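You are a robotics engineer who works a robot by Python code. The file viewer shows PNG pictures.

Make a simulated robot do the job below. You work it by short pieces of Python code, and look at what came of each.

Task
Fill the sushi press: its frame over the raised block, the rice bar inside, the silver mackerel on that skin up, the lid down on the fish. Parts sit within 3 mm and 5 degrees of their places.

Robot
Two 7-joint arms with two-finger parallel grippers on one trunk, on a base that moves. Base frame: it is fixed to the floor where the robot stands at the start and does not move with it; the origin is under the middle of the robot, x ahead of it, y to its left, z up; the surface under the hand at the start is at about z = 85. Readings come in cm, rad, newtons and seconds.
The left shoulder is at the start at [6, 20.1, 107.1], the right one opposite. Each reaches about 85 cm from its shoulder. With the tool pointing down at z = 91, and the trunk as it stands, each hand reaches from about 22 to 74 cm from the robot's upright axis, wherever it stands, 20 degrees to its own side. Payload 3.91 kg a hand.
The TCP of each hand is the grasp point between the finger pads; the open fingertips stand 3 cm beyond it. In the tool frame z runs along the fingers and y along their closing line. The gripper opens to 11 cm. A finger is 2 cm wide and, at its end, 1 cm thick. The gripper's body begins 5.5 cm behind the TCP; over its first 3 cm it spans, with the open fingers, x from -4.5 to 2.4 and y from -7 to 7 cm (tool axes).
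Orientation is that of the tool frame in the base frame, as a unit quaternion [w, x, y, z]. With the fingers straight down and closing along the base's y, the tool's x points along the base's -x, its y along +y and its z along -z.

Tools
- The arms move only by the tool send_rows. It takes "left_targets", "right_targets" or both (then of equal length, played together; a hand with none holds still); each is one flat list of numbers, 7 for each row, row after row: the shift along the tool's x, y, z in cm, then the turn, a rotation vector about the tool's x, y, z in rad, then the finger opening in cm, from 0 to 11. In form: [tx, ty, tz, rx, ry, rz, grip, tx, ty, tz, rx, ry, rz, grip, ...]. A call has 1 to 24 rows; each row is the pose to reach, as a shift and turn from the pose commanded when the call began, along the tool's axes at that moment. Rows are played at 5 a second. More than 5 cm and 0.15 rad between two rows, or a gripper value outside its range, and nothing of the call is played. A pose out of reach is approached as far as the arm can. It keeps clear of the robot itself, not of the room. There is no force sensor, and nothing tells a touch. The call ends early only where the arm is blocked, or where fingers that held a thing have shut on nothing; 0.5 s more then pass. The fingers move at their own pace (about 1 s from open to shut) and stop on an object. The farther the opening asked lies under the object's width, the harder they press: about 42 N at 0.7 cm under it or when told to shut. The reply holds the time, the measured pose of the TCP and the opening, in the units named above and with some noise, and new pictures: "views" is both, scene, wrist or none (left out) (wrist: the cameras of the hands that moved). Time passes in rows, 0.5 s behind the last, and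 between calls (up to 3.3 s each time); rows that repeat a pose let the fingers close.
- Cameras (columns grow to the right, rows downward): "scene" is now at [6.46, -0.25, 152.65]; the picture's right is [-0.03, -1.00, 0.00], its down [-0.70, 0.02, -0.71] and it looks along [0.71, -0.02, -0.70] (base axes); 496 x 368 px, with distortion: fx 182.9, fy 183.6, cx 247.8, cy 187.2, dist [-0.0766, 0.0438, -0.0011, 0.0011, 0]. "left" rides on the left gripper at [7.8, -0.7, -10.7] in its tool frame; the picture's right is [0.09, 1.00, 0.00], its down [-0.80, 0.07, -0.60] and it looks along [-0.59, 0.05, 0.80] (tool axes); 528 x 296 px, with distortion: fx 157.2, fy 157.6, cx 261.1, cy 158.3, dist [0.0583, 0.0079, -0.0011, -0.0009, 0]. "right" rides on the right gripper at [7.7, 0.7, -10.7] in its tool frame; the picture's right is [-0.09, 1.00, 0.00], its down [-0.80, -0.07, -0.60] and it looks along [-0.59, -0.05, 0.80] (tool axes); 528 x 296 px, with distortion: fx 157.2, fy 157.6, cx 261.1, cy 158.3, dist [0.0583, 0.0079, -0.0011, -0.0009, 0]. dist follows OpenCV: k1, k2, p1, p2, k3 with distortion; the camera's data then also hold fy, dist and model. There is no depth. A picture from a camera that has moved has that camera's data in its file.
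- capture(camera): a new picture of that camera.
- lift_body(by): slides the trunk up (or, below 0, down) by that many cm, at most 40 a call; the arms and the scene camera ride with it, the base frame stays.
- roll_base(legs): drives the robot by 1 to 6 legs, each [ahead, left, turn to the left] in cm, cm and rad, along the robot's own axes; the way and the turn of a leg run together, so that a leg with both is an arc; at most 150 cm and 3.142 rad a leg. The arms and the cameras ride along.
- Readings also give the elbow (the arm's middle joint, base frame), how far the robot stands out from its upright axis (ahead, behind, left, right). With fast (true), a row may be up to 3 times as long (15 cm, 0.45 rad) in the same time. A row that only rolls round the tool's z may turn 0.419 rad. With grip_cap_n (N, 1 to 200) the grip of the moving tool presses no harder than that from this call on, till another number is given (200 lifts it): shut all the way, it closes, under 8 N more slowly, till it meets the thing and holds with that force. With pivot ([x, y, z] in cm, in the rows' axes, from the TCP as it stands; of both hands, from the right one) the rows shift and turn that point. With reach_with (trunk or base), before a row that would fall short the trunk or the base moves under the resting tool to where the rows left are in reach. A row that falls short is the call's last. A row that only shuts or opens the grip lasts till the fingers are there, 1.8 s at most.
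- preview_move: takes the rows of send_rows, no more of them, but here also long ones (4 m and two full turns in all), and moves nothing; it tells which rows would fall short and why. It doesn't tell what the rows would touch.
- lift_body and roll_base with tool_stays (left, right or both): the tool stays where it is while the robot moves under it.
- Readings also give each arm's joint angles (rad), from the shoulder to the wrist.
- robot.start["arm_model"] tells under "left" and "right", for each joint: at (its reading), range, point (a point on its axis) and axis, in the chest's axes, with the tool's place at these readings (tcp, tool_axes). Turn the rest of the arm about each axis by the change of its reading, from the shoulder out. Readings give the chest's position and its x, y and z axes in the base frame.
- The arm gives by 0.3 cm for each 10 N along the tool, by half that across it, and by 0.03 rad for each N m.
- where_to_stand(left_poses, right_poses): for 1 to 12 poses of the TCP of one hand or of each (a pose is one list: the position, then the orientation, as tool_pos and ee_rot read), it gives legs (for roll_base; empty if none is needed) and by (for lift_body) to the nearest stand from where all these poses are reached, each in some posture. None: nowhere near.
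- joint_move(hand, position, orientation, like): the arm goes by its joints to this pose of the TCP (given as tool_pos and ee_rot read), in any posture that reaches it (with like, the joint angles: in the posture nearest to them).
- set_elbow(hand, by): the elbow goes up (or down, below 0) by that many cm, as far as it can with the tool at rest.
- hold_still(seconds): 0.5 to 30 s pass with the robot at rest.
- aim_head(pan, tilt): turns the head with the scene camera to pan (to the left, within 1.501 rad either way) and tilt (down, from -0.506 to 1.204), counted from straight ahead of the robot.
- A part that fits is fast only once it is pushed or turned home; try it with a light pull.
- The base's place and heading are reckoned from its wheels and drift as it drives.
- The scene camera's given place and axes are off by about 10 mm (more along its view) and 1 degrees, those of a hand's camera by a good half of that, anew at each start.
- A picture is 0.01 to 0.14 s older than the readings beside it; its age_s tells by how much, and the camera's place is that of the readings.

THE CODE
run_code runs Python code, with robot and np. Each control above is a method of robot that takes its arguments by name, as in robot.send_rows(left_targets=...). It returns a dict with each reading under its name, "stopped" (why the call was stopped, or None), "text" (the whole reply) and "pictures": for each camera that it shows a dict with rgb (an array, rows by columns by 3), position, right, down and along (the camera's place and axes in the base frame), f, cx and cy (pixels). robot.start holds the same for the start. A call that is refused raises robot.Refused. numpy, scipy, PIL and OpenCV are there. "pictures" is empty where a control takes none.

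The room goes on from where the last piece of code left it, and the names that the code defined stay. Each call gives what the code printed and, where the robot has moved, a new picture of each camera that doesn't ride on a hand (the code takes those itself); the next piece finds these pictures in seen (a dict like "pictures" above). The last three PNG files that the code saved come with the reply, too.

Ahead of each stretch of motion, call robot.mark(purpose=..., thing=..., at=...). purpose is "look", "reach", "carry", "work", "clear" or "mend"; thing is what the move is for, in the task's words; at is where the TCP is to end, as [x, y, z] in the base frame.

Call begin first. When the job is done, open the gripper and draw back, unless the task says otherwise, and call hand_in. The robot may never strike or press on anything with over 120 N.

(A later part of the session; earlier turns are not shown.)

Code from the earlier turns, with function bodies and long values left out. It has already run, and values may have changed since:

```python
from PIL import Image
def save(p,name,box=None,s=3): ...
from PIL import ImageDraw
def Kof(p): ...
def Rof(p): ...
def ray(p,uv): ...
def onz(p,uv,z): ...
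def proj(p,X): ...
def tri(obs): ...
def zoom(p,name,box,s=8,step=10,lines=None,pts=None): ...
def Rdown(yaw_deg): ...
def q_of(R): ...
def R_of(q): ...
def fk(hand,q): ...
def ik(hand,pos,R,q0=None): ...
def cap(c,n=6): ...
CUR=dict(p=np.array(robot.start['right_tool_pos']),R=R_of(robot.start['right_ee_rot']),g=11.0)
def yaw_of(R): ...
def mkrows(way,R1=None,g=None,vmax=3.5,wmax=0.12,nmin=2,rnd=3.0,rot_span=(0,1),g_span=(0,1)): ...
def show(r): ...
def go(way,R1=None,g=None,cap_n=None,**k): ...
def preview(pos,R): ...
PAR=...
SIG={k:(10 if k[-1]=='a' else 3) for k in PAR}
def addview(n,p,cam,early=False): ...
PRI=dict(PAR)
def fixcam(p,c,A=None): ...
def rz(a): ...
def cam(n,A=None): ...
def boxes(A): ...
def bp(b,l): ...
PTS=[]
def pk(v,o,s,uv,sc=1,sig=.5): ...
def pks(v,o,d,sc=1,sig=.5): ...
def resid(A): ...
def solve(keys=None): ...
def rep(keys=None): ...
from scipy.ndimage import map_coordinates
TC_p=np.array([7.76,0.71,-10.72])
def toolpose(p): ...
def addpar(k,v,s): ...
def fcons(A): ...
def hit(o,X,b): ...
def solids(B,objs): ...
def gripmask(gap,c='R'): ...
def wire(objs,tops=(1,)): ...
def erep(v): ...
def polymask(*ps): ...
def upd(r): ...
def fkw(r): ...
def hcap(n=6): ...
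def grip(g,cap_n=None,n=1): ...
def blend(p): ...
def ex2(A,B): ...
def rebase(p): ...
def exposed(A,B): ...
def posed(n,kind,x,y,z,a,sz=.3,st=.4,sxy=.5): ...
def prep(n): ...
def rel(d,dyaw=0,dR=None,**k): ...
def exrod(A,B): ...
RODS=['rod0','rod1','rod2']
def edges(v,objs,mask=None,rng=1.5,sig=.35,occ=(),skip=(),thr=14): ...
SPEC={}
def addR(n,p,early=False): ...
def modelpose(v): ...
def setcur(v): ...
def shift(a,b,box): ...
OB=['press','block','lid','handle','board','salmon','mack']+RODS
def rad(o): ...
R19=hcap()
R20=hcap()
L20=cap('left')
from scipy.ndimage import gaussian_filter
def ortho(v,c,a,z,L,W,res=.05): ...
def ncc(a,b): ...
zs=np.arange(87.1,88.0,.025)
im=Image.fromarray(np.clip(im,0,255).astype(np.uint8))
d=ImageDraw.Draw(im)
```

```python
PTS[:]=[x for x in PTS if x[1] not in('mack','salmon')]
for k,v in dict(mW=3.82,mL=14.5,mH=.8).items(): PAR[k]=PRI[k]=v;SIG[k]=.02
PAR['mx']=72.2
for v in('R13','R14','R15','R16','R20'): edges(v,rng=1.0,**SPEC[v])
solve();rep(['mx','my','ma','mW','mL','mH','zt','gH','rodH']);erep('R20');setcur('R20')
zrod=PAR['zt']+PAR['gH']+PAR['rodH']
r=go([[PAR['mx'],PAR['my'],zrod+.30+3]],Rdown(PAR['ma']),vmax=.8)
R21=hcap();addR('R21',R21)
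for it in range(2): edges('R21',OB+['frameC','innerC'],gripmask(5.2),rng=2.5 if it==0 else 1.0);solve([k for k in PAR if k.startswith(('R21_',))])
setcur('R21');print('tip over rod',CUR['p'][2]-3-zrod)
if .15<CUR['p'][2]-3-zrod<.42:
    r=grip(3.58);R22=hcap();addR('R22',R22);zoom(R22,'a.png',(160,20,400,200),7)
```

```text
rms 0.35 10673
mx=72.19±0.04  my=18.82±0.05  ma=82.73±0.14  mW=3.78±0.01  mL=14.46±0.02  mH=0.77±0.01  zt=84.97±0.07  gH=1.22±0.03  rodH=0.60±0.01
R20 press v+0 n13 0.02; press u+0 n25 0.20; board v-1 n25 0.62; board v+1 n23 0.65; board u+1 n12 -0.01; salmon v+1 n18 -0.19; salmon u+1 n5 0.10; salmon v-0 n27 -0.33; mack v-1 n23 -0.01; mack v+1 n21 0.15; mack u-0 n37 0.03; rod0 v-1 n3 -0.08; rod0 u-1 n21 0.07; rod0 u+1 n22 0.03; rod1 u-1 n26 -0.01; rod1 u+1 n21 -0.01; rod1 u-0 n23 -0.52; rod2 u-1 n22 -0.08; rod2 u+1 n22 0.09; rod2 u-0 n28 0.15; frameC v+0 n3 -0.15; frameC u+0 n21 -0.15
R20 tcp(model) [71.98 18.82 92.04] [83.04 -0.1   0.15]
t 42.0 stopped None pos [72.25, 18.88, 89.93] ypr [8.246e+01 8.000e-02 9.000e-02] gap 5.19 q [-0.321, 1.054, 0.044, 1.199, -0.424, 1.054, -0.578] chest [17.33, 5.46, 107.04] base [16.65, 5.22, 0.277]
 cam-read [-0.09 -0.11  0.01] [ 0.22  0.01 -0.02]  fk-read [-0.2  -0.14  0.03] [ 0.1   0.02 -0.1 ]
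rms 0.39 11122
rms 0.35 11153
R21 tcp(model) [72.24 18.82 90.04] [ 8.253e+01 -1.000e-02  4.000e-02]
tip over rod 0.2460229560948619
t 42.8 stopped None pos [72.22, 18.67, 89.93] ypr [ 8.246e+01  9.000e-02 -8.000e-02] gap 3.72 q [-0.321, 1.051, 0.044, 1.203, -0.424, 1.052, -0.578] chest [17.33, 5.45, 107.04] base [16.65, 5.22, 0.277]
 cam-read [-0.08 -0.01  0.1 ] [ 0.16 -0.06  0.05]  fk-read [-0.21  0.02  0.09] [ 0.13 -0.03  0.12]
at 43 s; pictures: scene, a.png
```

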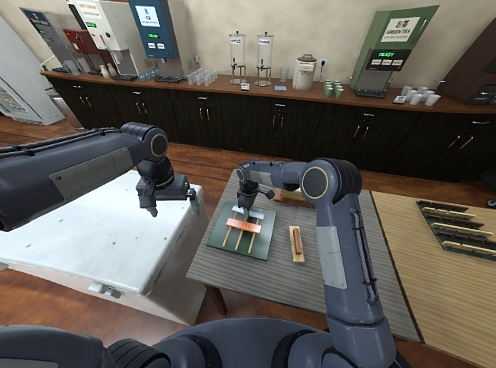

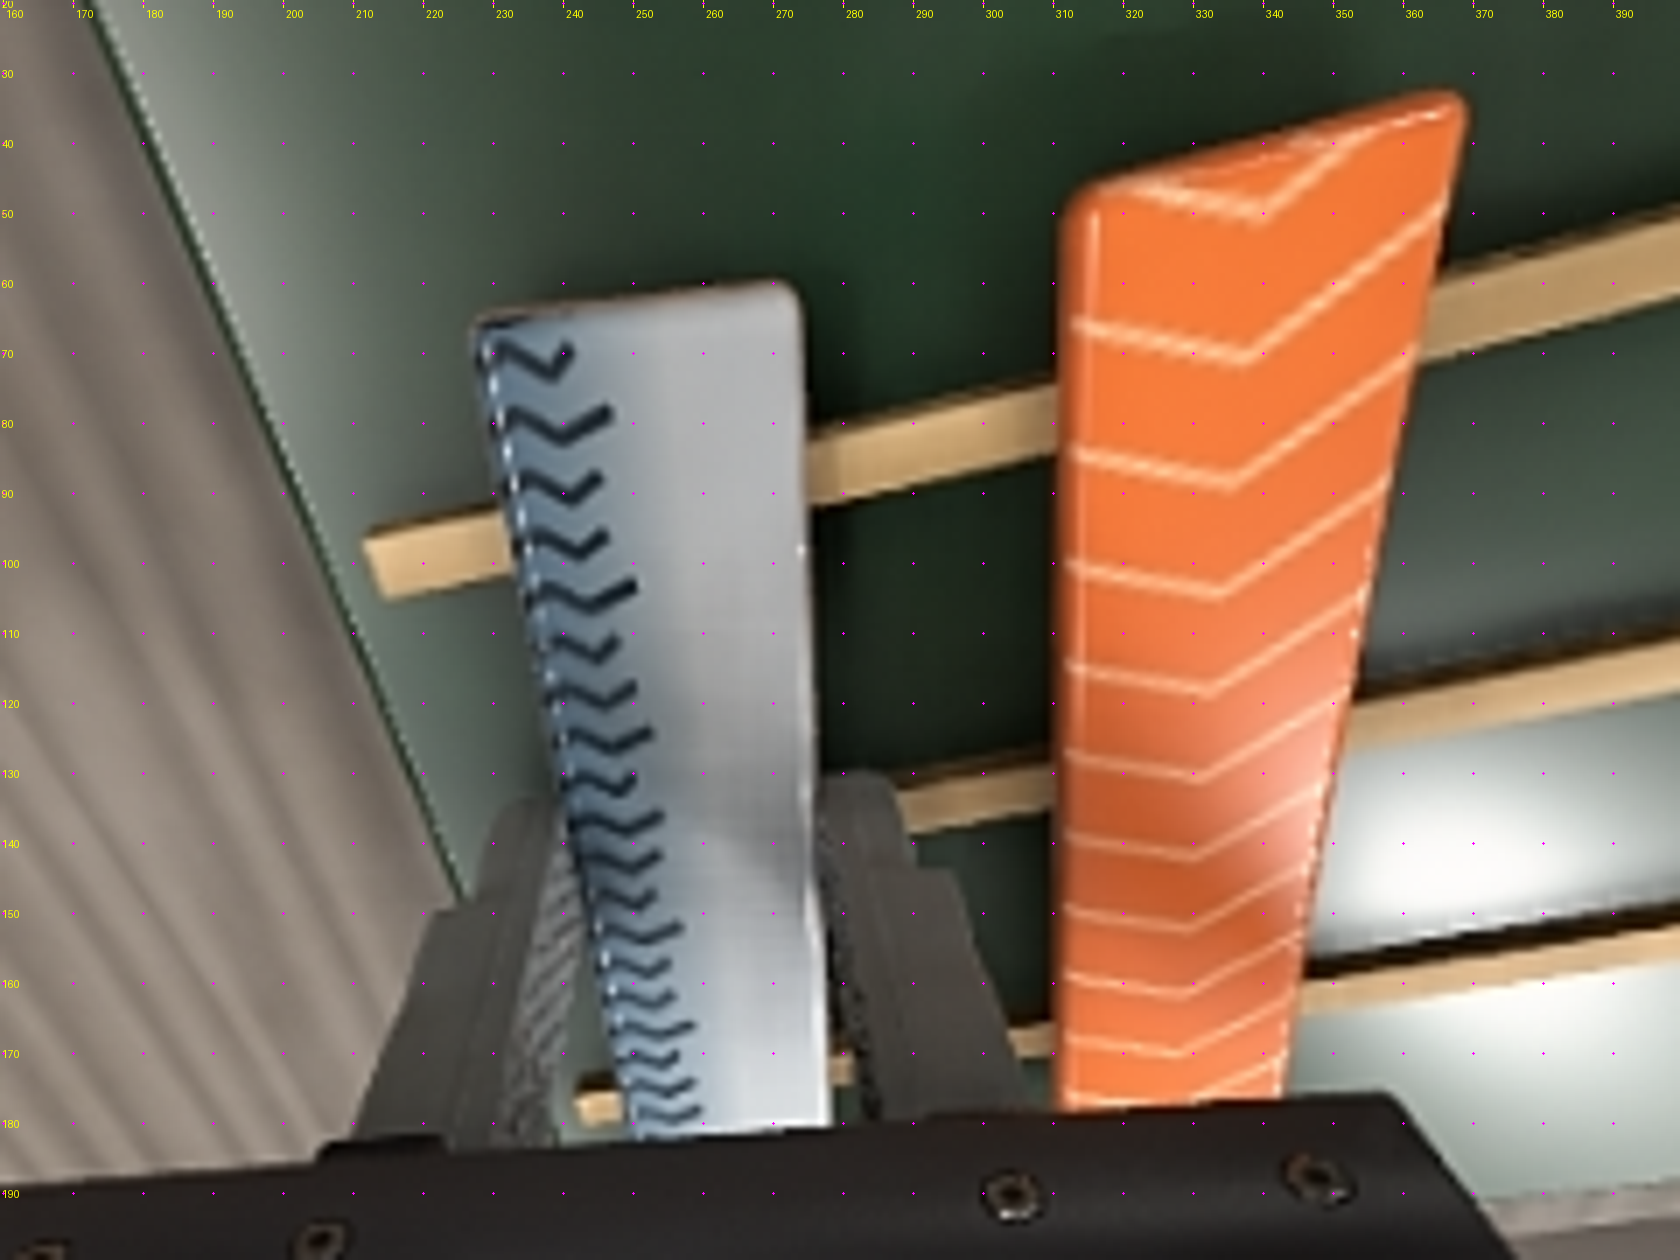

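```python
for it in range(2): edges('R22',OB+['frameC','innerC'],gripmask(3.72),rng=2.5 if it==0 else 1.0,skip=[('mack',n,t) for n in('v-','v+','u-','u+') for t in(0,1)]);solve([k for k in PAR if k.startswith(('R22_',))])
setcur('R22');p0=CUR['p'].copy();offz=p0[2]-zrod
robot.mark(purpose='carry',thing='silver mackerel',at=[87.48,-1.68,95.3])
r=go([p0+[0,0,2.0]],vmax=1.0)
R23=hcap();addR('R23',R23)
cc,sh=shift(R22,R23,(236,68,252,125));print(cc,sh)
OB2=[o for o in OB if o!='mack']+['frameC','innerC']
posed('H','mack',p0[0],p0[1],zrod+2,82.6,sz=.15)
for it in range(2): edges('R23',OB2+['mackH'],gripmask(3.72),rng=2 if it==0 else 1.0);solve([k for k in PAR if k.startswith(('R23_','H'))])
setcur('R23');prep('H')
if cc>.9 and np.abs(sh).max()<.5 and not r['stopped']:
    r=go([[73.5,17.2,96.6],[87.52,-1.6,96.8],[87.52,-1.6,95.95]],Rdown(90.7),vmax=2.6,rnd=2.5,rot_span=(.1,.9))
    R24=hcap();addR('R24',R24);L24=cap('left')
    print(shift(R22,R24,(236,68,252,125)))
    zoom(cam('R24'),'a.png',(180,0,330,200),6);zoom(L24,'b.png',(0,130,170,230),9)
else: zoom(R23,'a.png',(160,20,400,200),7)
```

```text
rms 0.38 11533
rms 0.34 11547
R22 tcp(model) [72.17 18.73 90.03] [ 8.254e+01  3.000e-02 -4.000e-02]
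t 43.8 stopped None pos [72.23, 18.77, 91.95] ypr [8.246e+01 8.000e-02 9.000e-02] gap 3.72 q [-0.332, 1.023, 0.049, 1.189, -0.417, 1.096, -0.583] chest [17.32, 5.45, 107.04] base [16.65, 5.22, 0.277]
 cam-read [-0.1  -0.    0.04] [ 0.2  -0.   -0.14]  fk-read [-0.19  0.01  0.08] [ 0.17 -0.06 -0.11]
0.999 [-0.    0.01]
rms 0.36 12055
rms 0.34 12066
R23 tcp(model) [72.21 18.82 92.07] [8.256e+01 1.000e-02 5.000e-02]
Hx=72.19±0.02  Hy=18.96±0.02  Hz=88.36±0.08  Ha=82.91±0.25  Hr=0.05±0.40  Hp=-0.20±0.39
t 47.6 stopped None pos [87.53, -1.66, 95.71] ypr [90.49  0.   -0.  ] gap 3.72 q [0.063, 1.037, 0.072, 0.745, -0.422, 1.368, -1.243] chest [17.36, 5.4, 107.04] base [16.65, 5.22, 0.277]
 cam-read [-0.02 -0.    0.08] [ 0.11 -0.01 -0.05]  fk-read [-0.16 -0.1   0.08] [-0.01 -0.05 -0.04]
(0.972, array([ 0.11, -0.04], dtype=float32))
at 48 s; pictures: scene, a.png, b.png
```

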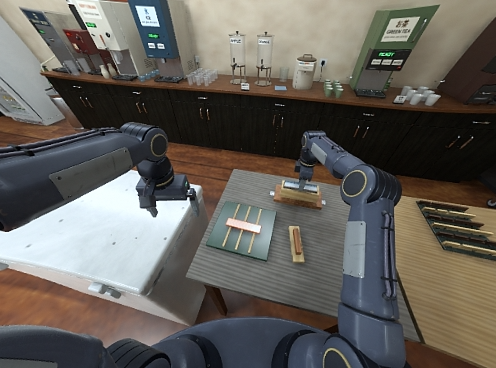

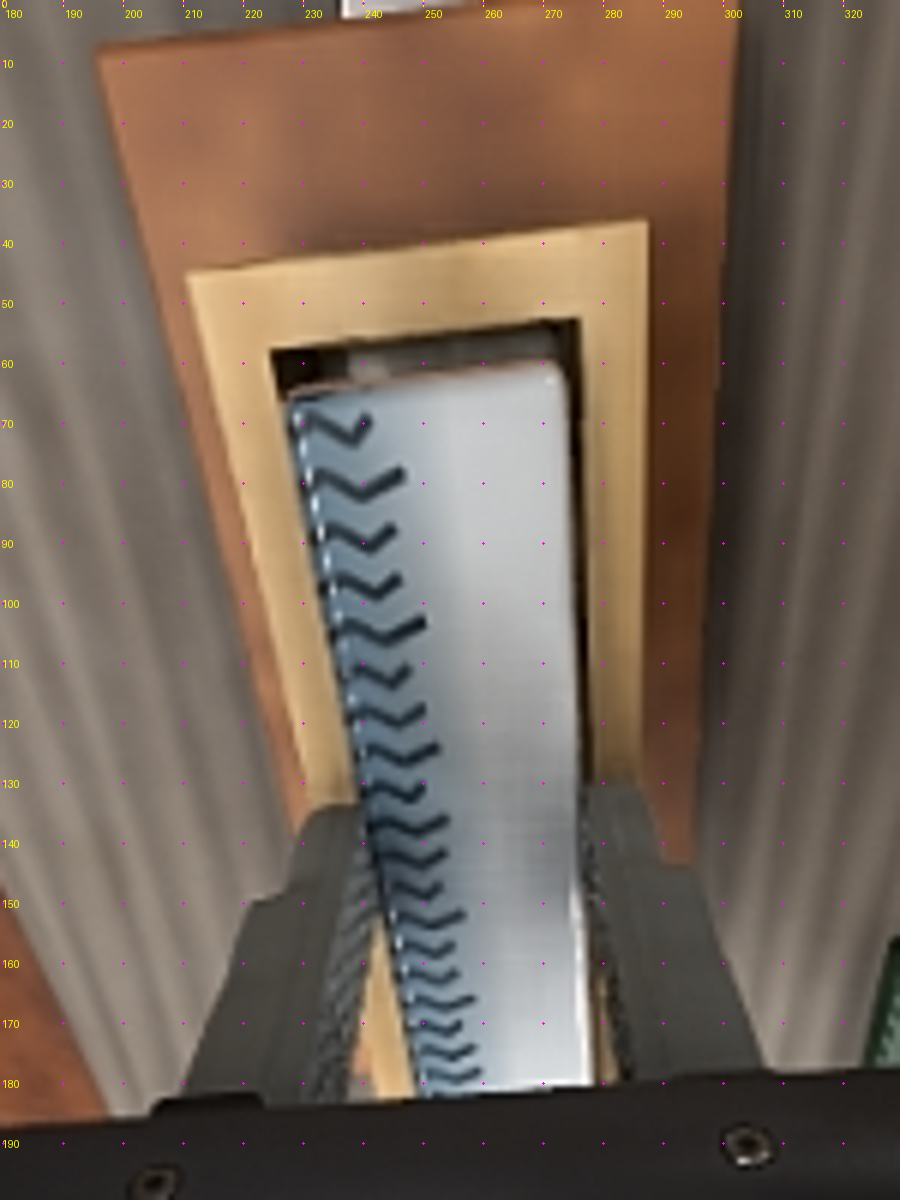

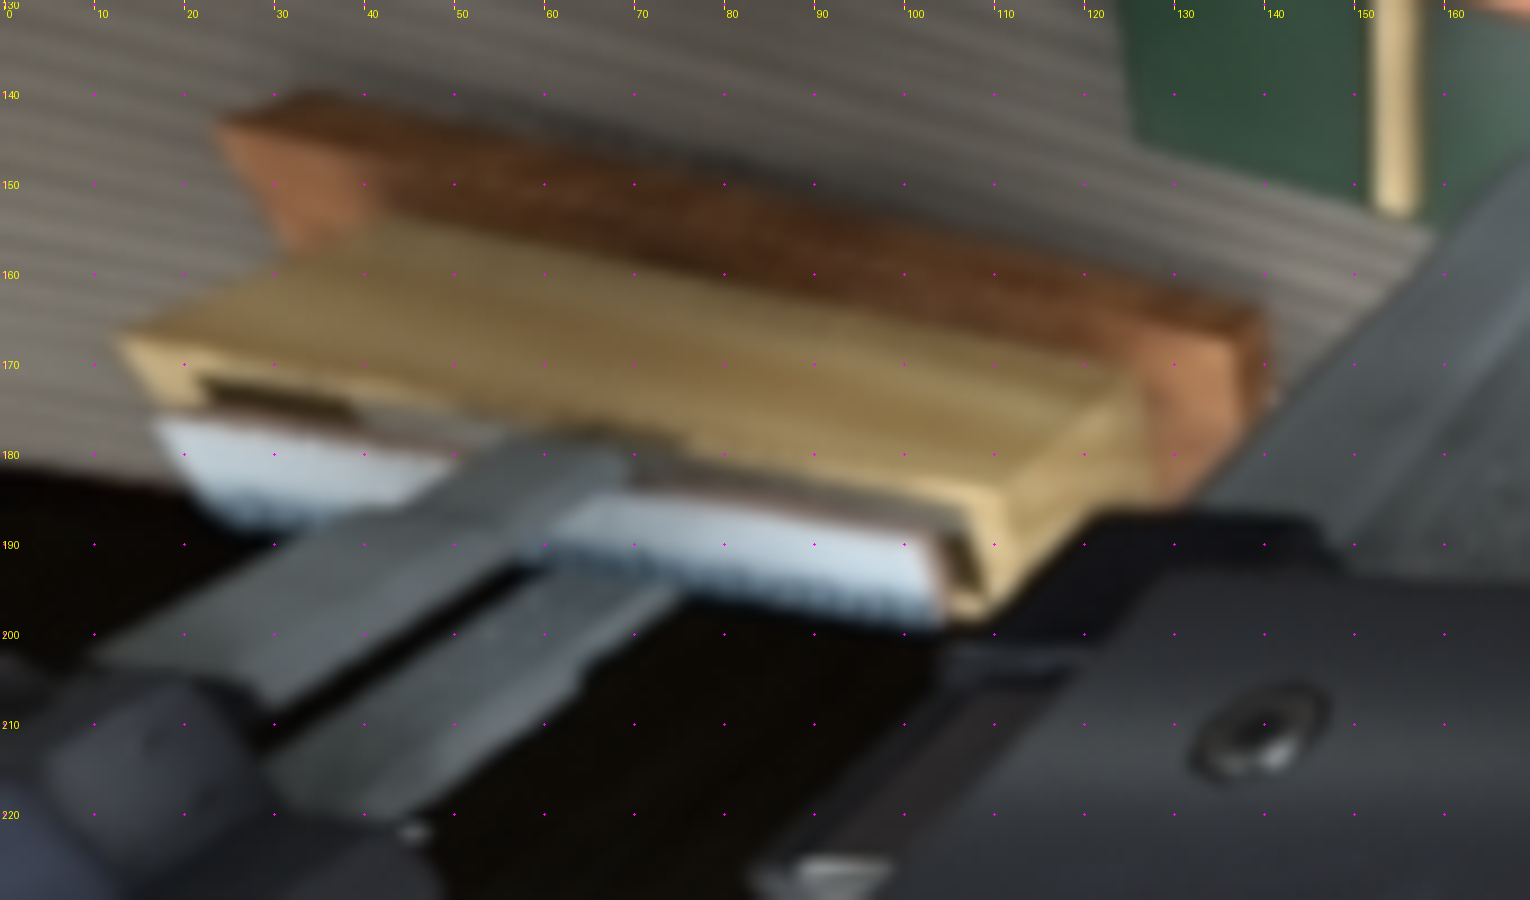

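```python
PAR['mW']=PRI['mW']=3.71;SIG['mW']=.01;SIG['mL']=.1
posed('I','mack',87.5,-1.52,92.55,90.6,sz=.08)
for it in range(3): edges('R24',OB2+['mackI'],gripmask(3.72),rng=2 if it==0 else 1.2,occ=['riceG']);solve([k for k in PAR if k.startswith(('R24_','I'))] if it<2 else None)
erep('R24');setcur('R24');prep('I');prep('C');prep('G');rep(['mW','mL','mH','fH','fL','ft','tz','px','py','pa']);print('rim',PAR['Cz']+PAR['fH'])
zoom(cam('R24'),'a.png',(200,30,300,190),8,lines=wire(['innerC'])+wire(['mackI'],(.5,)))
```

```text
rms 0.36 12602
rms 0.35 12825
rms 0.34 12800
R24 press v-1 n21 0.05; press v+1 n24 0.04; press u-1 n20 -0.15; lid v-1 n21 -0.10; lid v+1 n36 -0.04; lid u+1 n26 -0.01; lid v-0 n23 0.20; lid u+0 n24 -0.10; handle v+1 n22 0.06; handle v-0 n23 0.06; handle u+0 n13 -0.12; board v+1 n24 -0.07; board v-0 n10 -0.76; board u-0 n22 0.10; salmon v+1 n9 -0.02; salmon u-0 n21 -0.54; rod0 u-1 n21 -0.04; rod0 u+1 n39 0.20; rod0 u-0 n39 -0.03; rod1 u-1 n37 -0.09; rod1 u+1 n34 0.15; rod1 u-0 n35 0.16; rod2 u-0 n20 0.01; frameC v-1 n21 -0.07; frameC v+1 n21 -0.04; frameC u-1 n10 -0.01; innerC v+1 n27 -0.05; innerC u-1 n20 0.17; mackI v-1 n27 -0.07; mackI v+1 n24 0.10; mackI u-0 n20 0.08
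R24 tcp(model) [87.52 -1.68 95.83] [ 9.051e+01  5.000e-02 -5.000e-02]
Ix=87.55±0.04  Iy=-1.64±0.05  Iz=92.59±0.07  Ia=90.26±0.23  Ir=-0.01±0.40  Ip=0.03±0.39
Cx=87.48±0.03  Cy=-1.68±0.05  Cz=87.11±0.06  Ca=90.62±0.09  Cr=-0.02±0.10  Cp=-0.07±0.09
Gx=87.45±0.04  Gy=-1.48±0.11  Gz=87.98±0.09  Ga=89.58±0.21  Gr=0.03±0.40  Gp=0.22±0.39
mW=3.73±0.01  mL=14.33±0.03  mH=0.79±0.01  fH=5.15±0.03  fL=16.76±0.02  ft=0.87±0.00  tz=2.95±0.05  px=87.44±0.03  py=-1.68±0.05  pa=90.49±0.08
rim 92.25255449777826
at 48 s; pictures: a.png
```

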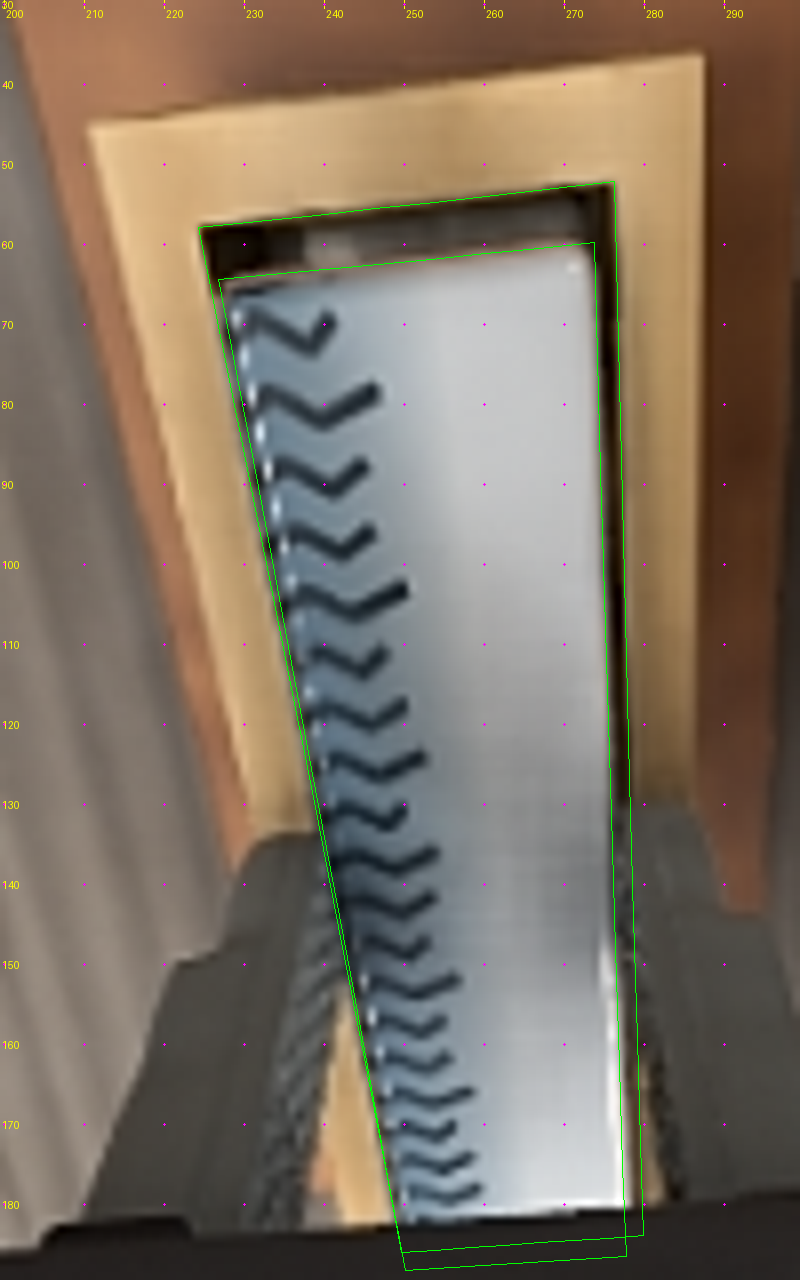

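```python
r=rel([-.08,-.06,-.48],.25,vmax=.3)
R25=hcap();addR('R25',R25);cc,sh=shift(R24,R25,(236,68,252,125));print(cc,sh)
posed('J','mack',87.47,-1.7,92.1,90.5,sz=.08)
for it in range(2): edges('R25',OB2+['mackJ'],gripmask(3.72),rng=2 if it==0 else 1.2,occ=['riceG']);solve([k for k in PAR if k.startswith(('R25_','J'))])
setcur('R25');prep('J')
if abs(PAR['Jx']-PAR['Cx'])<.15 and abs(PAR['Jy']-PAR['Cy'])<.15 and np.abs(sh).max()<.4:
    robot.mark(purpose='clear',thing='silver mackerel',at=[87.45,-1.73,95.35])
    r=grip(5.0)
    R26=hcap();addR('R26',R26);L26=cap('left')
    posed('K','mack',87.47,-1.7,90.3,90.5,sz=.1)
    for it in range(2): edges('R26',OB2+['mackK'],gripmask(5),rng=2 if it==0 else 1.2,occ=['riceG']);solve([k for k in PAR if k.startswith(('R26_','K'))])
    setcur('R26');prep('K');erep('R26')
    zoom(cam('R26'),'a.png',(180,0,330,200),6);zoom(cam('R26'),'b.png',(200,30,300,190),8,lines=wire(['innerC','mackK']))
else: zoom(cam('R25'),'a.png',(180,0,330,200),6)
```

```text
t 48.4 stopped None pos [87.59, -1.71, 95.39] ypr [ 9.097e+01  2.400e-01 -8.000e-02] gap 3.72 q [0.065, 1.038, 0.073, 0.752, -0.422, 1.361, -1.25] chest [17.36, 5.4, 107.04] base [16.65, 5.22, 0.277]
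 cam-read [-0.21  0.15  0.21] [ 0.11 -0.08  0.03]  fk-read [-0.28 -0.02  0.12] [ 0.01 -0.23  0.12]
0.974 [-0.11  0.04]
rms 0.37 13481
rms 0.33 13552
R25 tcp(model) [87.45 -1.69 95.47] [ 9.101e+01  1.200e-01 -9.000e-02]
Jx=87.56±0.02  Jy=-1.64±0.02  Jz=92.07±0.06  Ja=89.43±0.16  Jr=-0.00±0.40  Jp=-0.21±0.38
t 49.2 stopped None pos [87.61, -1.71, 95.4] ypr [90.97  0.32 -0.16] gap 5.03 q [0.065, 1.04, 0.073, 0.747, -0.422, 1.365, -1.251] chest [17.36, 5.4, 107.04] base [16.65, 5.22, 0.277]
 cam-read [-0.21  0.15  0.21] [ 0.11 -0.1   0.1 ]  fk-read [-0.27 -0.04  0.14] [-0.01 -0.24  0.17]
rms 0.36 14213
rms 0.33 14232
R26 tcp(model) [87.48 -1.69 95.48] [91.01  0.15 -0.12]
Kx=87.47±0.02  Ky=-1.70±0.50  Kz=89.99±0.08  Ka=91.27±0.20  Kr=0.07±0.40  Kp=-0.12±0.39
R26 press v-1 n21 0.03; press v+1 n20 0.09; press u-1 n21 -0.05; lid v-1 n21 -0.07; lid v+1 n37 0.05; lid u+1 n26 0.10; lid v-0 n22 0.17; lid u+0 n22 -0.01; handle v+1 n21 -0.05; handle v-0 n23 0.05; handle u+0 n13 -0.02; board v+1 n23 -0.36; board v-0 n9 -0.70; board u-0 n22 0.07; salmon v+1 n9 0.10; salmon u-0 n14 -0.35; rod0 u-1 n20 0.16; rod0 u+1 n39 0.17; rod0 u-0 n38 0.04; rod1 u-1 n37 0.06; rod1 u+1 n20 -0.31; rod1 u-0 n34 0.31; rod2 u-0 n18 0.15; frameC v-1 n24 -0.08; frameC v+1 n20 -0.03; frameC u-1 n11 -0.07; innerC v-1 n25 -0.07; innerC v+1 n23 -0.16; innerC u-1 n3 0.29; mackK v-1 n23 0.49; mackK v+1 n21 -0.44
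at 49 s; pictures: scene, a.png, b.png
```

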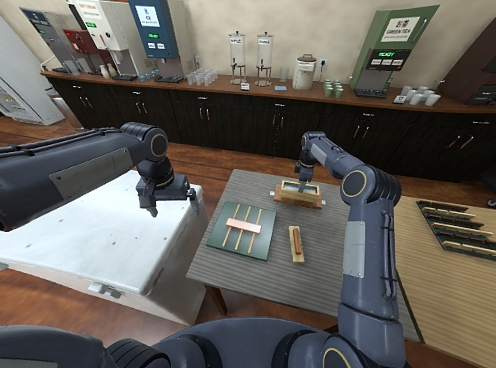

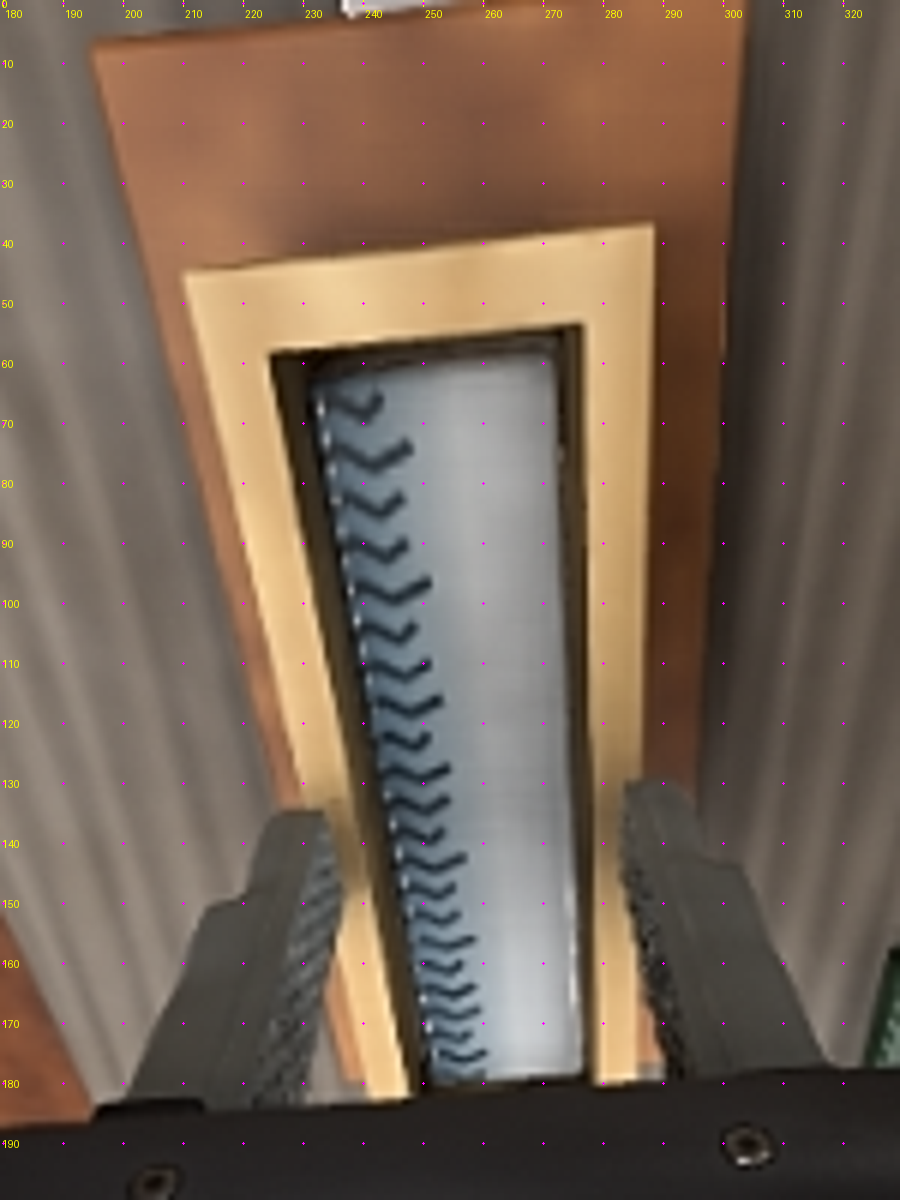

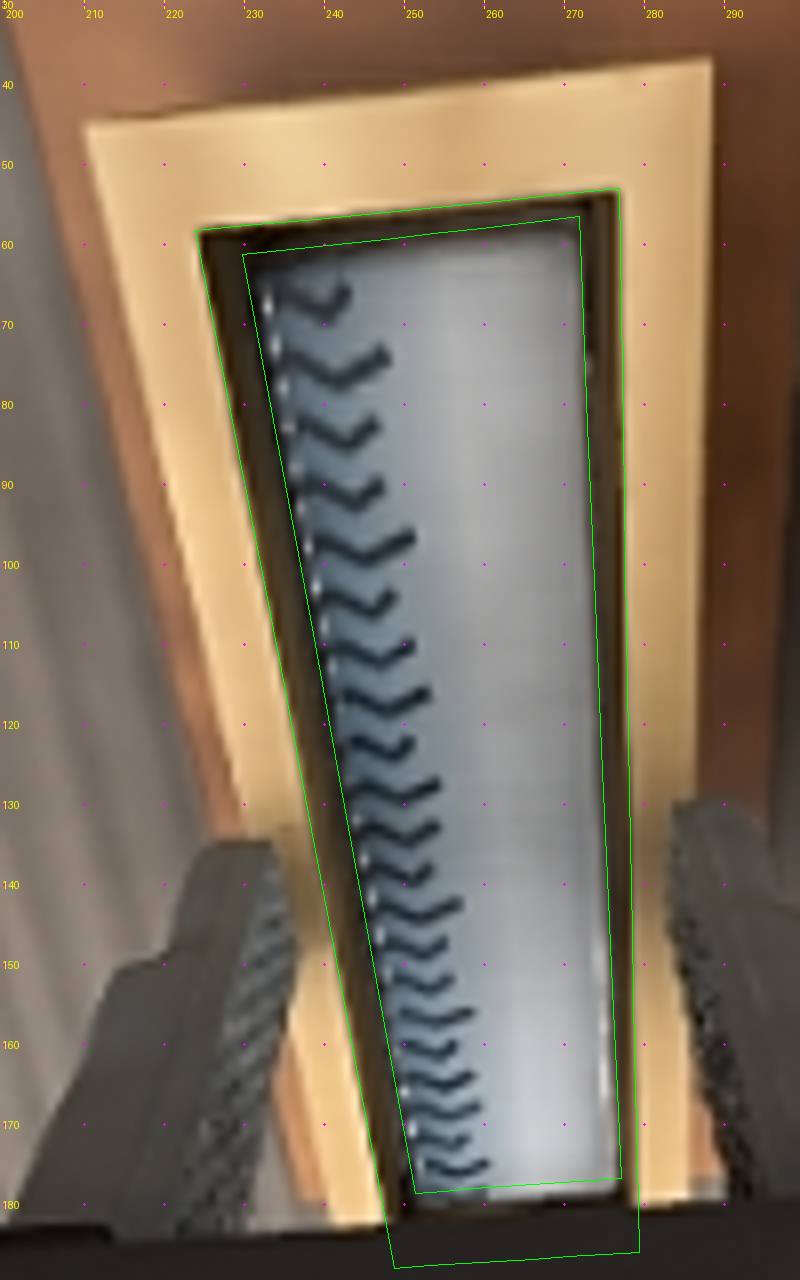

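```python
from scipy.optimize import minimize
zrod=PAR['zt']+PAR['gH']+PAR['rodH']
ref=ortho('R20',(PAR['mx'],PAR['my']),PAR['ma'],zrod+.79,(-6.7,6.5),(-1.55,-.2))
def ortho2(v,x):
    p=cam(v);U,V=np.meshgrid(np.arange(-6.7,6.5,.05),np.arange(-1.55,-.2,.05));X=np.stack([U.ravel(),V.ravel(),U.ravel()*np.radians(x[4])],1)@rz(x[3]).T+x[:3]
    uv=proj(p,X);return np.stack([map_coordinates(np.array(p['rgb'],float)[...,k],[uv[:,1],uv[:,0]],order=1) for k in range(3)],-1).reshape(*U.shape,3)
for v,z in(('R25',92.95),('R26',91.2)):
    x0=np.array([87.47,-1.68,z,90.8,0]);s=minimize(lambda x:-ncc(ref,ortho2(v,x)),x0,method='Nelder-Mead',options=dict(initial_simplex=np.vstack([x0,x0+np.diag([.05,.05,.1,.3,.3])])));print(v,s.x.round(2),-s.fun)
FISH=s.x;rep(['px','py','pa','zt','pH','bH','rH','mH','lx','ly','la','lH','hH'])
if abs(FISH[0]-PAR['px'])<.25 and abs(FISH[1]-PAR['py'])<.25 and FISH[2]<91.4:
    robot.mark(purpose='reach',thing='lid',at=[PAR['lx'],PAR['ly'],89.95])
    r=go([[87.3,-1.7,97.5],[76,-2.1,97],[PAR['lx'],PAR['ly'],95.5],[PAR['lx'],PAR['ly'],93.2]],Rdown(PAR['la']),g=4.0,vmax=3.5,wmax=.135,rnd=2.5,rot_span=(.04,.96),g_span=(.3,.6))
    R27=hcap();addR('R27',R27);S27=cap('scene',8)
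    for it in range(2): edges('R27',OB2,gripmask(4),rng=3.5 if it==0 else 1.5,occ=['riceG']);solve([k for k in PAR if k.startswith(('R27_',))])
    edges('R27',**SPEC['R27']);solve();erep('R27');setcur('R27');rep(['zt','lx','ly','la','lH','lW','lL','hH','hW','hL']);rep([f'R27_{i}' for i in range(6)])
    zoom(cam('R27'),'a.png',(160,20,400,200),7,lines=wire(['lid','handle']));zoom(S27,'b.png',(260,160,340,215),16)
```

```text
R25 [87.45 -1.66 93.12 91.1   0.3 ] 0.8734980931517968
R26 [87.49 -1.67 91.18 91.17  0.15] 0.9817325254290633
px=87.44±0.03  py=-1.68±0.05  pa=90.49±0.08  zt=85.03±0.06  pH=1.97±0.03  bH=1.13±0.02  rH=2.21±0.02  mH=0.79±0.01  lx=62.84±0.04  ly=-2.57±0.04  la=11.29±0.10  lH=1.46±0.01  hH=2.26±0.01
t 52.8 stopped None pos [62.7, -2.56, 93.12] ypr [ 1.125e+01  1.100e-01 -1.000e-02] gap 4.03 q [-0.286, 0.492, -0.271, 1.963, -0.335, 0.744, 0.375] chest [17.36, 5.32, 107.17] base [16.65, 5.22, 0.277]
 cam-read [ 0.02 -0.04 -0.03] [ 0.21 -0.19 -0.07]  fk-read [ 0.02 -0.12  0.18] [ 0.04 -0.26 -0.05]
rms 0.45 14795
rms 0.33 14805
rms 0.33 14806
R27 lid v-1 n23 0.11; lid v+1 n30 -0.09; lid u+1 n21 -0.13; handle v-1 n26 -0.03; handle u+1 n11 -0.13; handle v+0 n23 -0.13; handle u-0 n15 0.11; board v-1 n24 -0.11; board v+1 n21 0.60; board u+1 n21 -0.12; board u-0 n22 0.31; salmon v-1 n22 0.33; salmon u+1 n34 -0.08; salmon v+0 n33 -0.01; salmon u-0 n25 -0.36; rod0 v+1 n3 -0.02; rod0 u-1 n22 0.10; rod0 u+1 n21 -0.00; rod0 u-0 n23 0.13; rod1 v+1 n4 -0.05; rod1 u-1 n22 0.02; rod1 u+1 n22 -0.11; rod1 u-0 n35 0.37; rod2 u-1 n23 0.10; rod2 u+1 n22 -0.10; rod2 u-0 n26 0.38
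R27 tcp(model) [62.78 -2.59 93.16] [11.26 -0.12  0.07]
zt=85.11±0.05  lx=62.84±0.03  ly=-2.59±0.04  la=11.27±0.09  lH=1.46±0.01  lW=4.08±0.01  lL=14.83±0.02  hH=2.26±0.01  hW=1.87±0.01  hL=10.04±0.02
R27_0=0.0421±0.0478  R27_1=-0.0200±0.0420  R27_2=0.0327±0.0328  R27_3=0.0021±0.0011  R27_4=-0.0024±0.0013  R27_5=-0.0016±0.0010
at 53 s; pictures: scene, a.png, b.png
```

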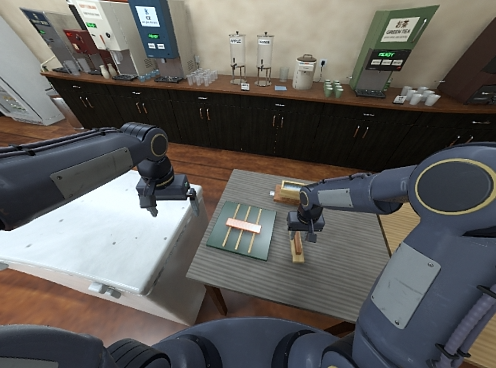

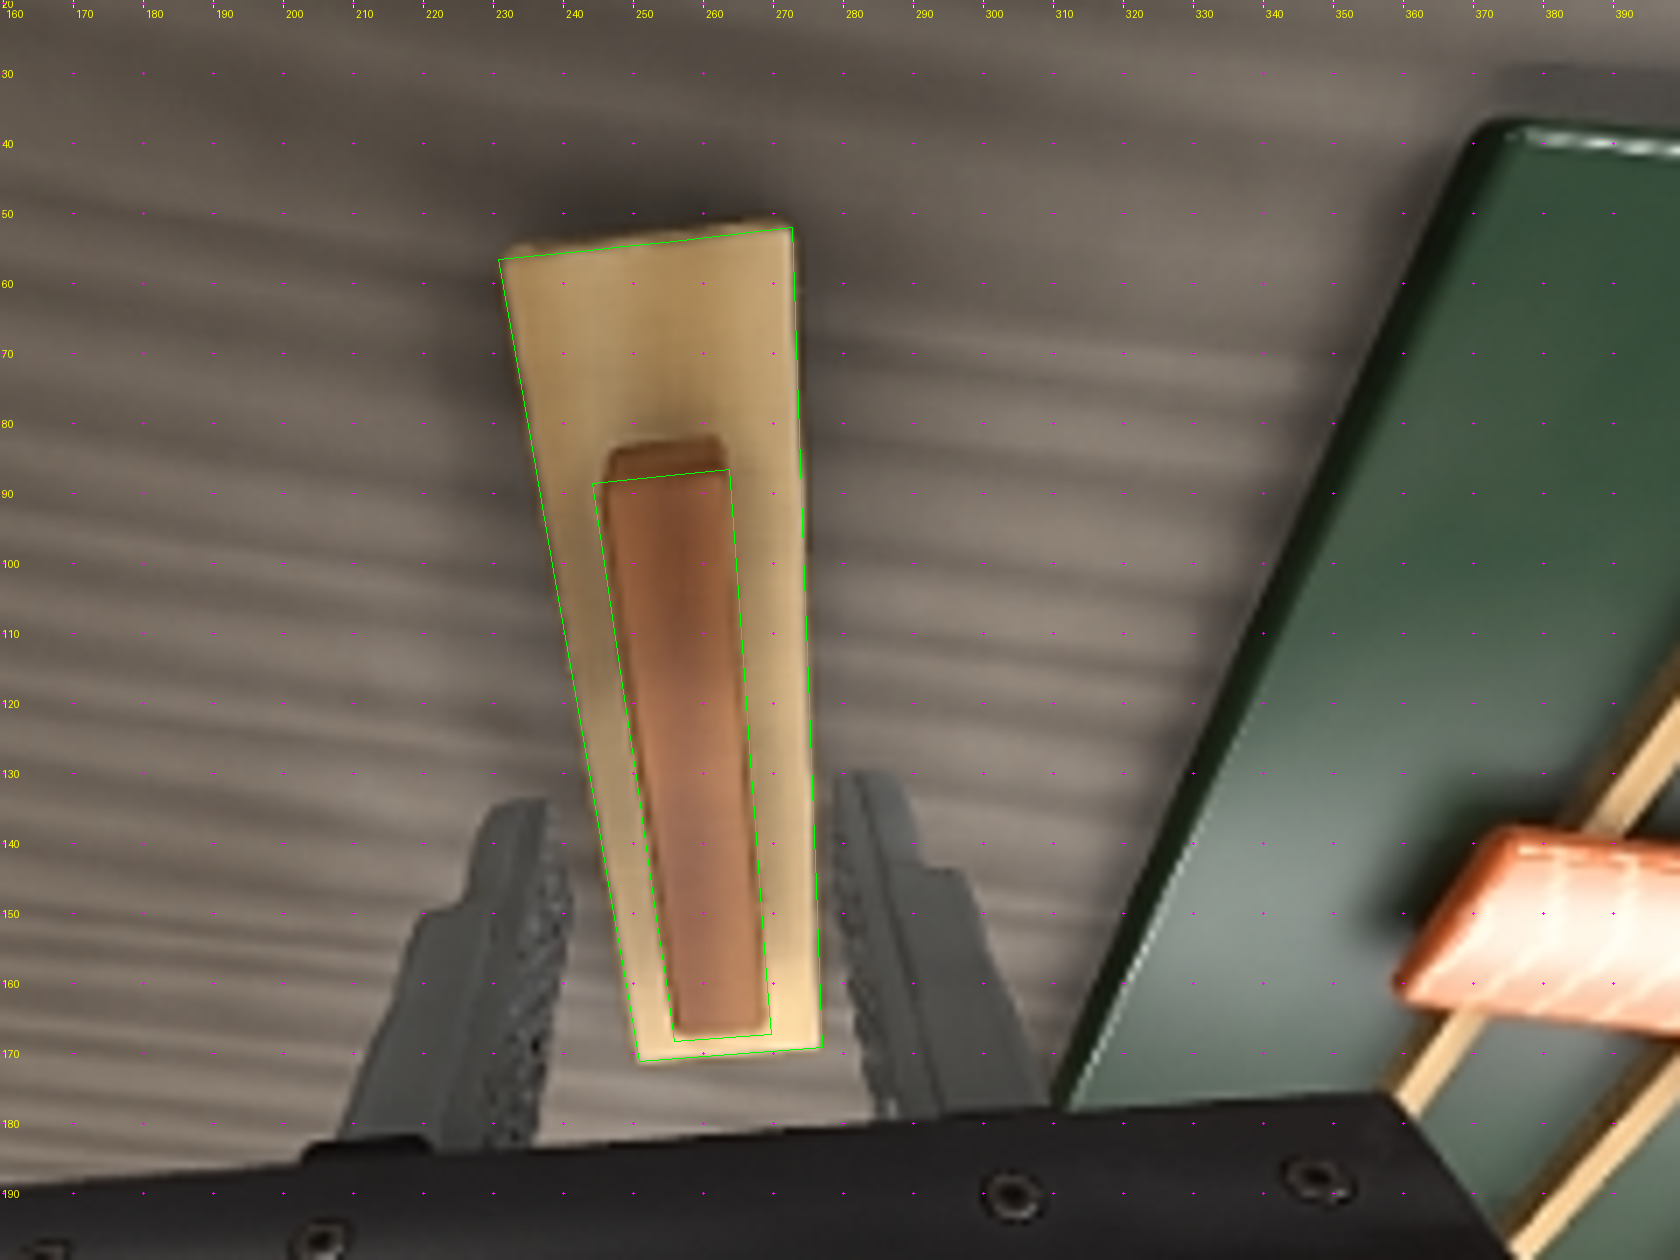

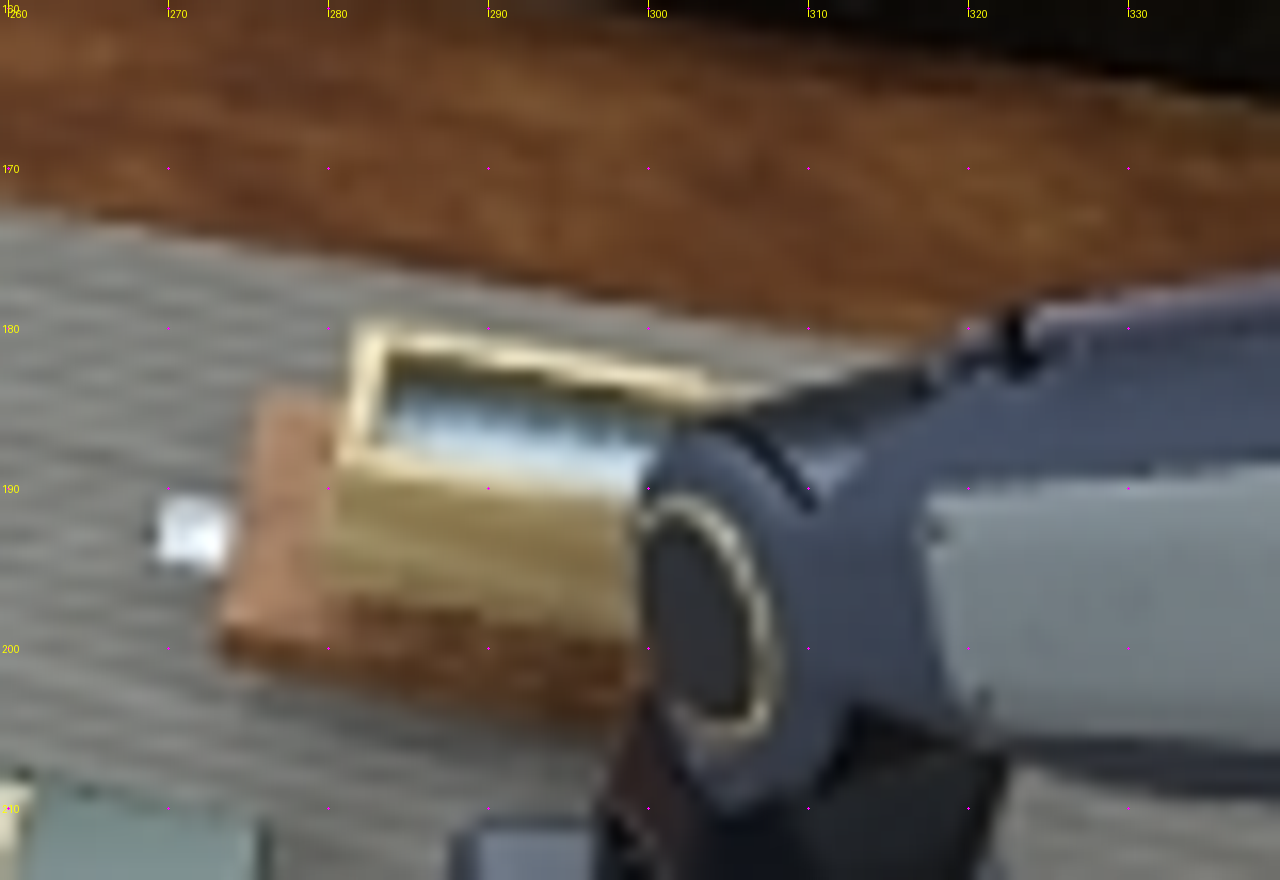

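```python
zg=PAR['zt']+PAR['lH']+.5+3
r=go([[PAR['lx'],PAR['ly'],zg]],Rdown(PAR['la']),vmax=1.5)
r=grip(0)
R28=hcap();addR('R28',R28)
for it in range(2): edges('R28',OB2,gripmask(1.8),rng=2.5 if it==0 else 1.5,occ=['riceG']);solve([k for k in PAR if k.startswith(('R28_',))])
setcur('R28');p0=CUR['p'].copy();offl=p0[2]-PAR['zt'];rim=PAR['Cz']+PAR['fH'];print(offl,rim)
OB3=[o for o in OB2 if o not in('lid','handle')]
if 1.5<r['right_finger_gap']<2.1:
    robot.mark(purpose='carry',thing='lid',at=[87.48,-1.68,96.2])
    r=go([p0+[0,0,3],[76,-2.1,rim+offl+1.5],[PAR['Cx'],PAR['Cy'],rim+offl+1.5],[PAR['Cx'],PAR['Cy'],rim+offl+.55]],Rdown(PAR['Ca']),vmax=2.8,wmax=.13,rnd=2.5,rot_span=(.05,.95))
    R29=hcap();addR('R29',R29);L29=cap('left')
    posed('M','lid',*(blend(R29)['position']-R29['tR'].apply(TC_p)-[0,0,offl]),yaw_of(R29['tR'])[0],sz=.08,st=.25)
    for it in range(3): edges('R29',OB3+['lidM','handleM'],gripmask(1.8),rng=2 if it==0 else 1.2,occ=['riceG']);solve([k for k in PAR if k.startswith(('R29_','M'))])
    erep('R29');setcur('R29');prep('M');prep('C')
    zoom(cam('R29'),'a.png',(200,30,300,190),8);zoom(cam('R29'),'b.png',(200,30,300,190),8,lines=wire(['frameC','innerC','lidM']));zoom(L29,'c.png',(0,130,170,230),9)
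```

```text
t 53.8 stopped None pos [62.81, -2.41, 89.91] ypr [ 1.125e+01  1.100e-01 -1.000e-02] gap 4.03 q [-0.257, 0.571, -0.276, 1.976, -0.34, 0.648, 0.375] chest [17.38, 5.33, 107.17] base [16.65, 5.22, 0.277]
t 54.5 stopped None pos [62.79, -2.41, 89.94] ypr [11.25  0.22 -0.14] gap 1.69 q [-0.258, 0.569, -0.276, 1.976, -0.34, 0.649, 0.375] chest [17.36, 5.32, 107.17] base [16.65, 5.22, 0.277]
 cam-read [ 0.12 -0.16  0.11] [ 0.12 -0.18  0.07]  fk-read [-0.01 -0.25  0.25] [ 0.13 -0.28  0.13]
rms 0.34 15332
rms 0.33 15351
R28 tcp(model) [62.91 -2.6  90.03] [11.31 -0.04 -0.04]
4.923930610198468 92.31575919122925
t 58.2 stopped None pos [87.42, -1.56, 97.66] ypr [9.04e+01 8.00e-02 2.40e-01] gap 1.69 q [0.054, 1.018, 0.084, 0.723, -0.424, 1.414, -1.244] chest [17.36, 5.43, 107.17] base [16.65, 5.22, 0.277]
 cam-read [-0.09 -0.18  0.21] [ 0.16  0.04 -0.1 ]  fk-read [-0.2  -0.05  0.22] [ 0.08  0.05 -0.09]
rms 0.36 15877
rms 0.33 15946
rms 0.33 15917
R29 press v-1 n22 0.03; press v+1 n22 0.07; press u-1 n20 -0.18; board v+1 n20 -0.22; board v-0 n16 -0.55; board u-0 n21 0.05; salmon v+1 n9 -0.05; salmon u-0 n12 -0.32; rod0 u-1 n37 -0.06; rod0 u+1 n26 0.81; rod0 u-0 n36 0.06; rod1 u-1 n32 -0.07; rod1 u+1 n25 0.06; rod1 u-0 n33 -0.19; rod2 u-0 n16 -0.06; frameC v-1 n24 0.06; frameC v+1 n24 -0.09; frameC u-1 n6 0.01; innerC u-1 n35 0.06; lidM v-1 n38 0.23; lidM v+1 n27 0.14; handleM v-1 n28 0.20; handleM v+1 n16 -0.67; handleM u-0 n21 -0.04
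R29 tcp(model) [87.39 -1.62 97.91] [9.051e+01 5.000e-02 1.700e-01]
Mx=87.39±0.03  My=-1.62±0.03  Mz=92.75±0.06  Ma=90.12±0.25  Mr=0.35±0.22  Mp=-0.07±0.24
Cx=87.49±0.03  Cy=-1.69±0.04  Cz=87.17±0.05  Ca=90.61±0.08  Cr=-0.01±0.10  Cp=-0.06±0.09
at 58 s; pictures: scene, a.png, b.png, c.png
```

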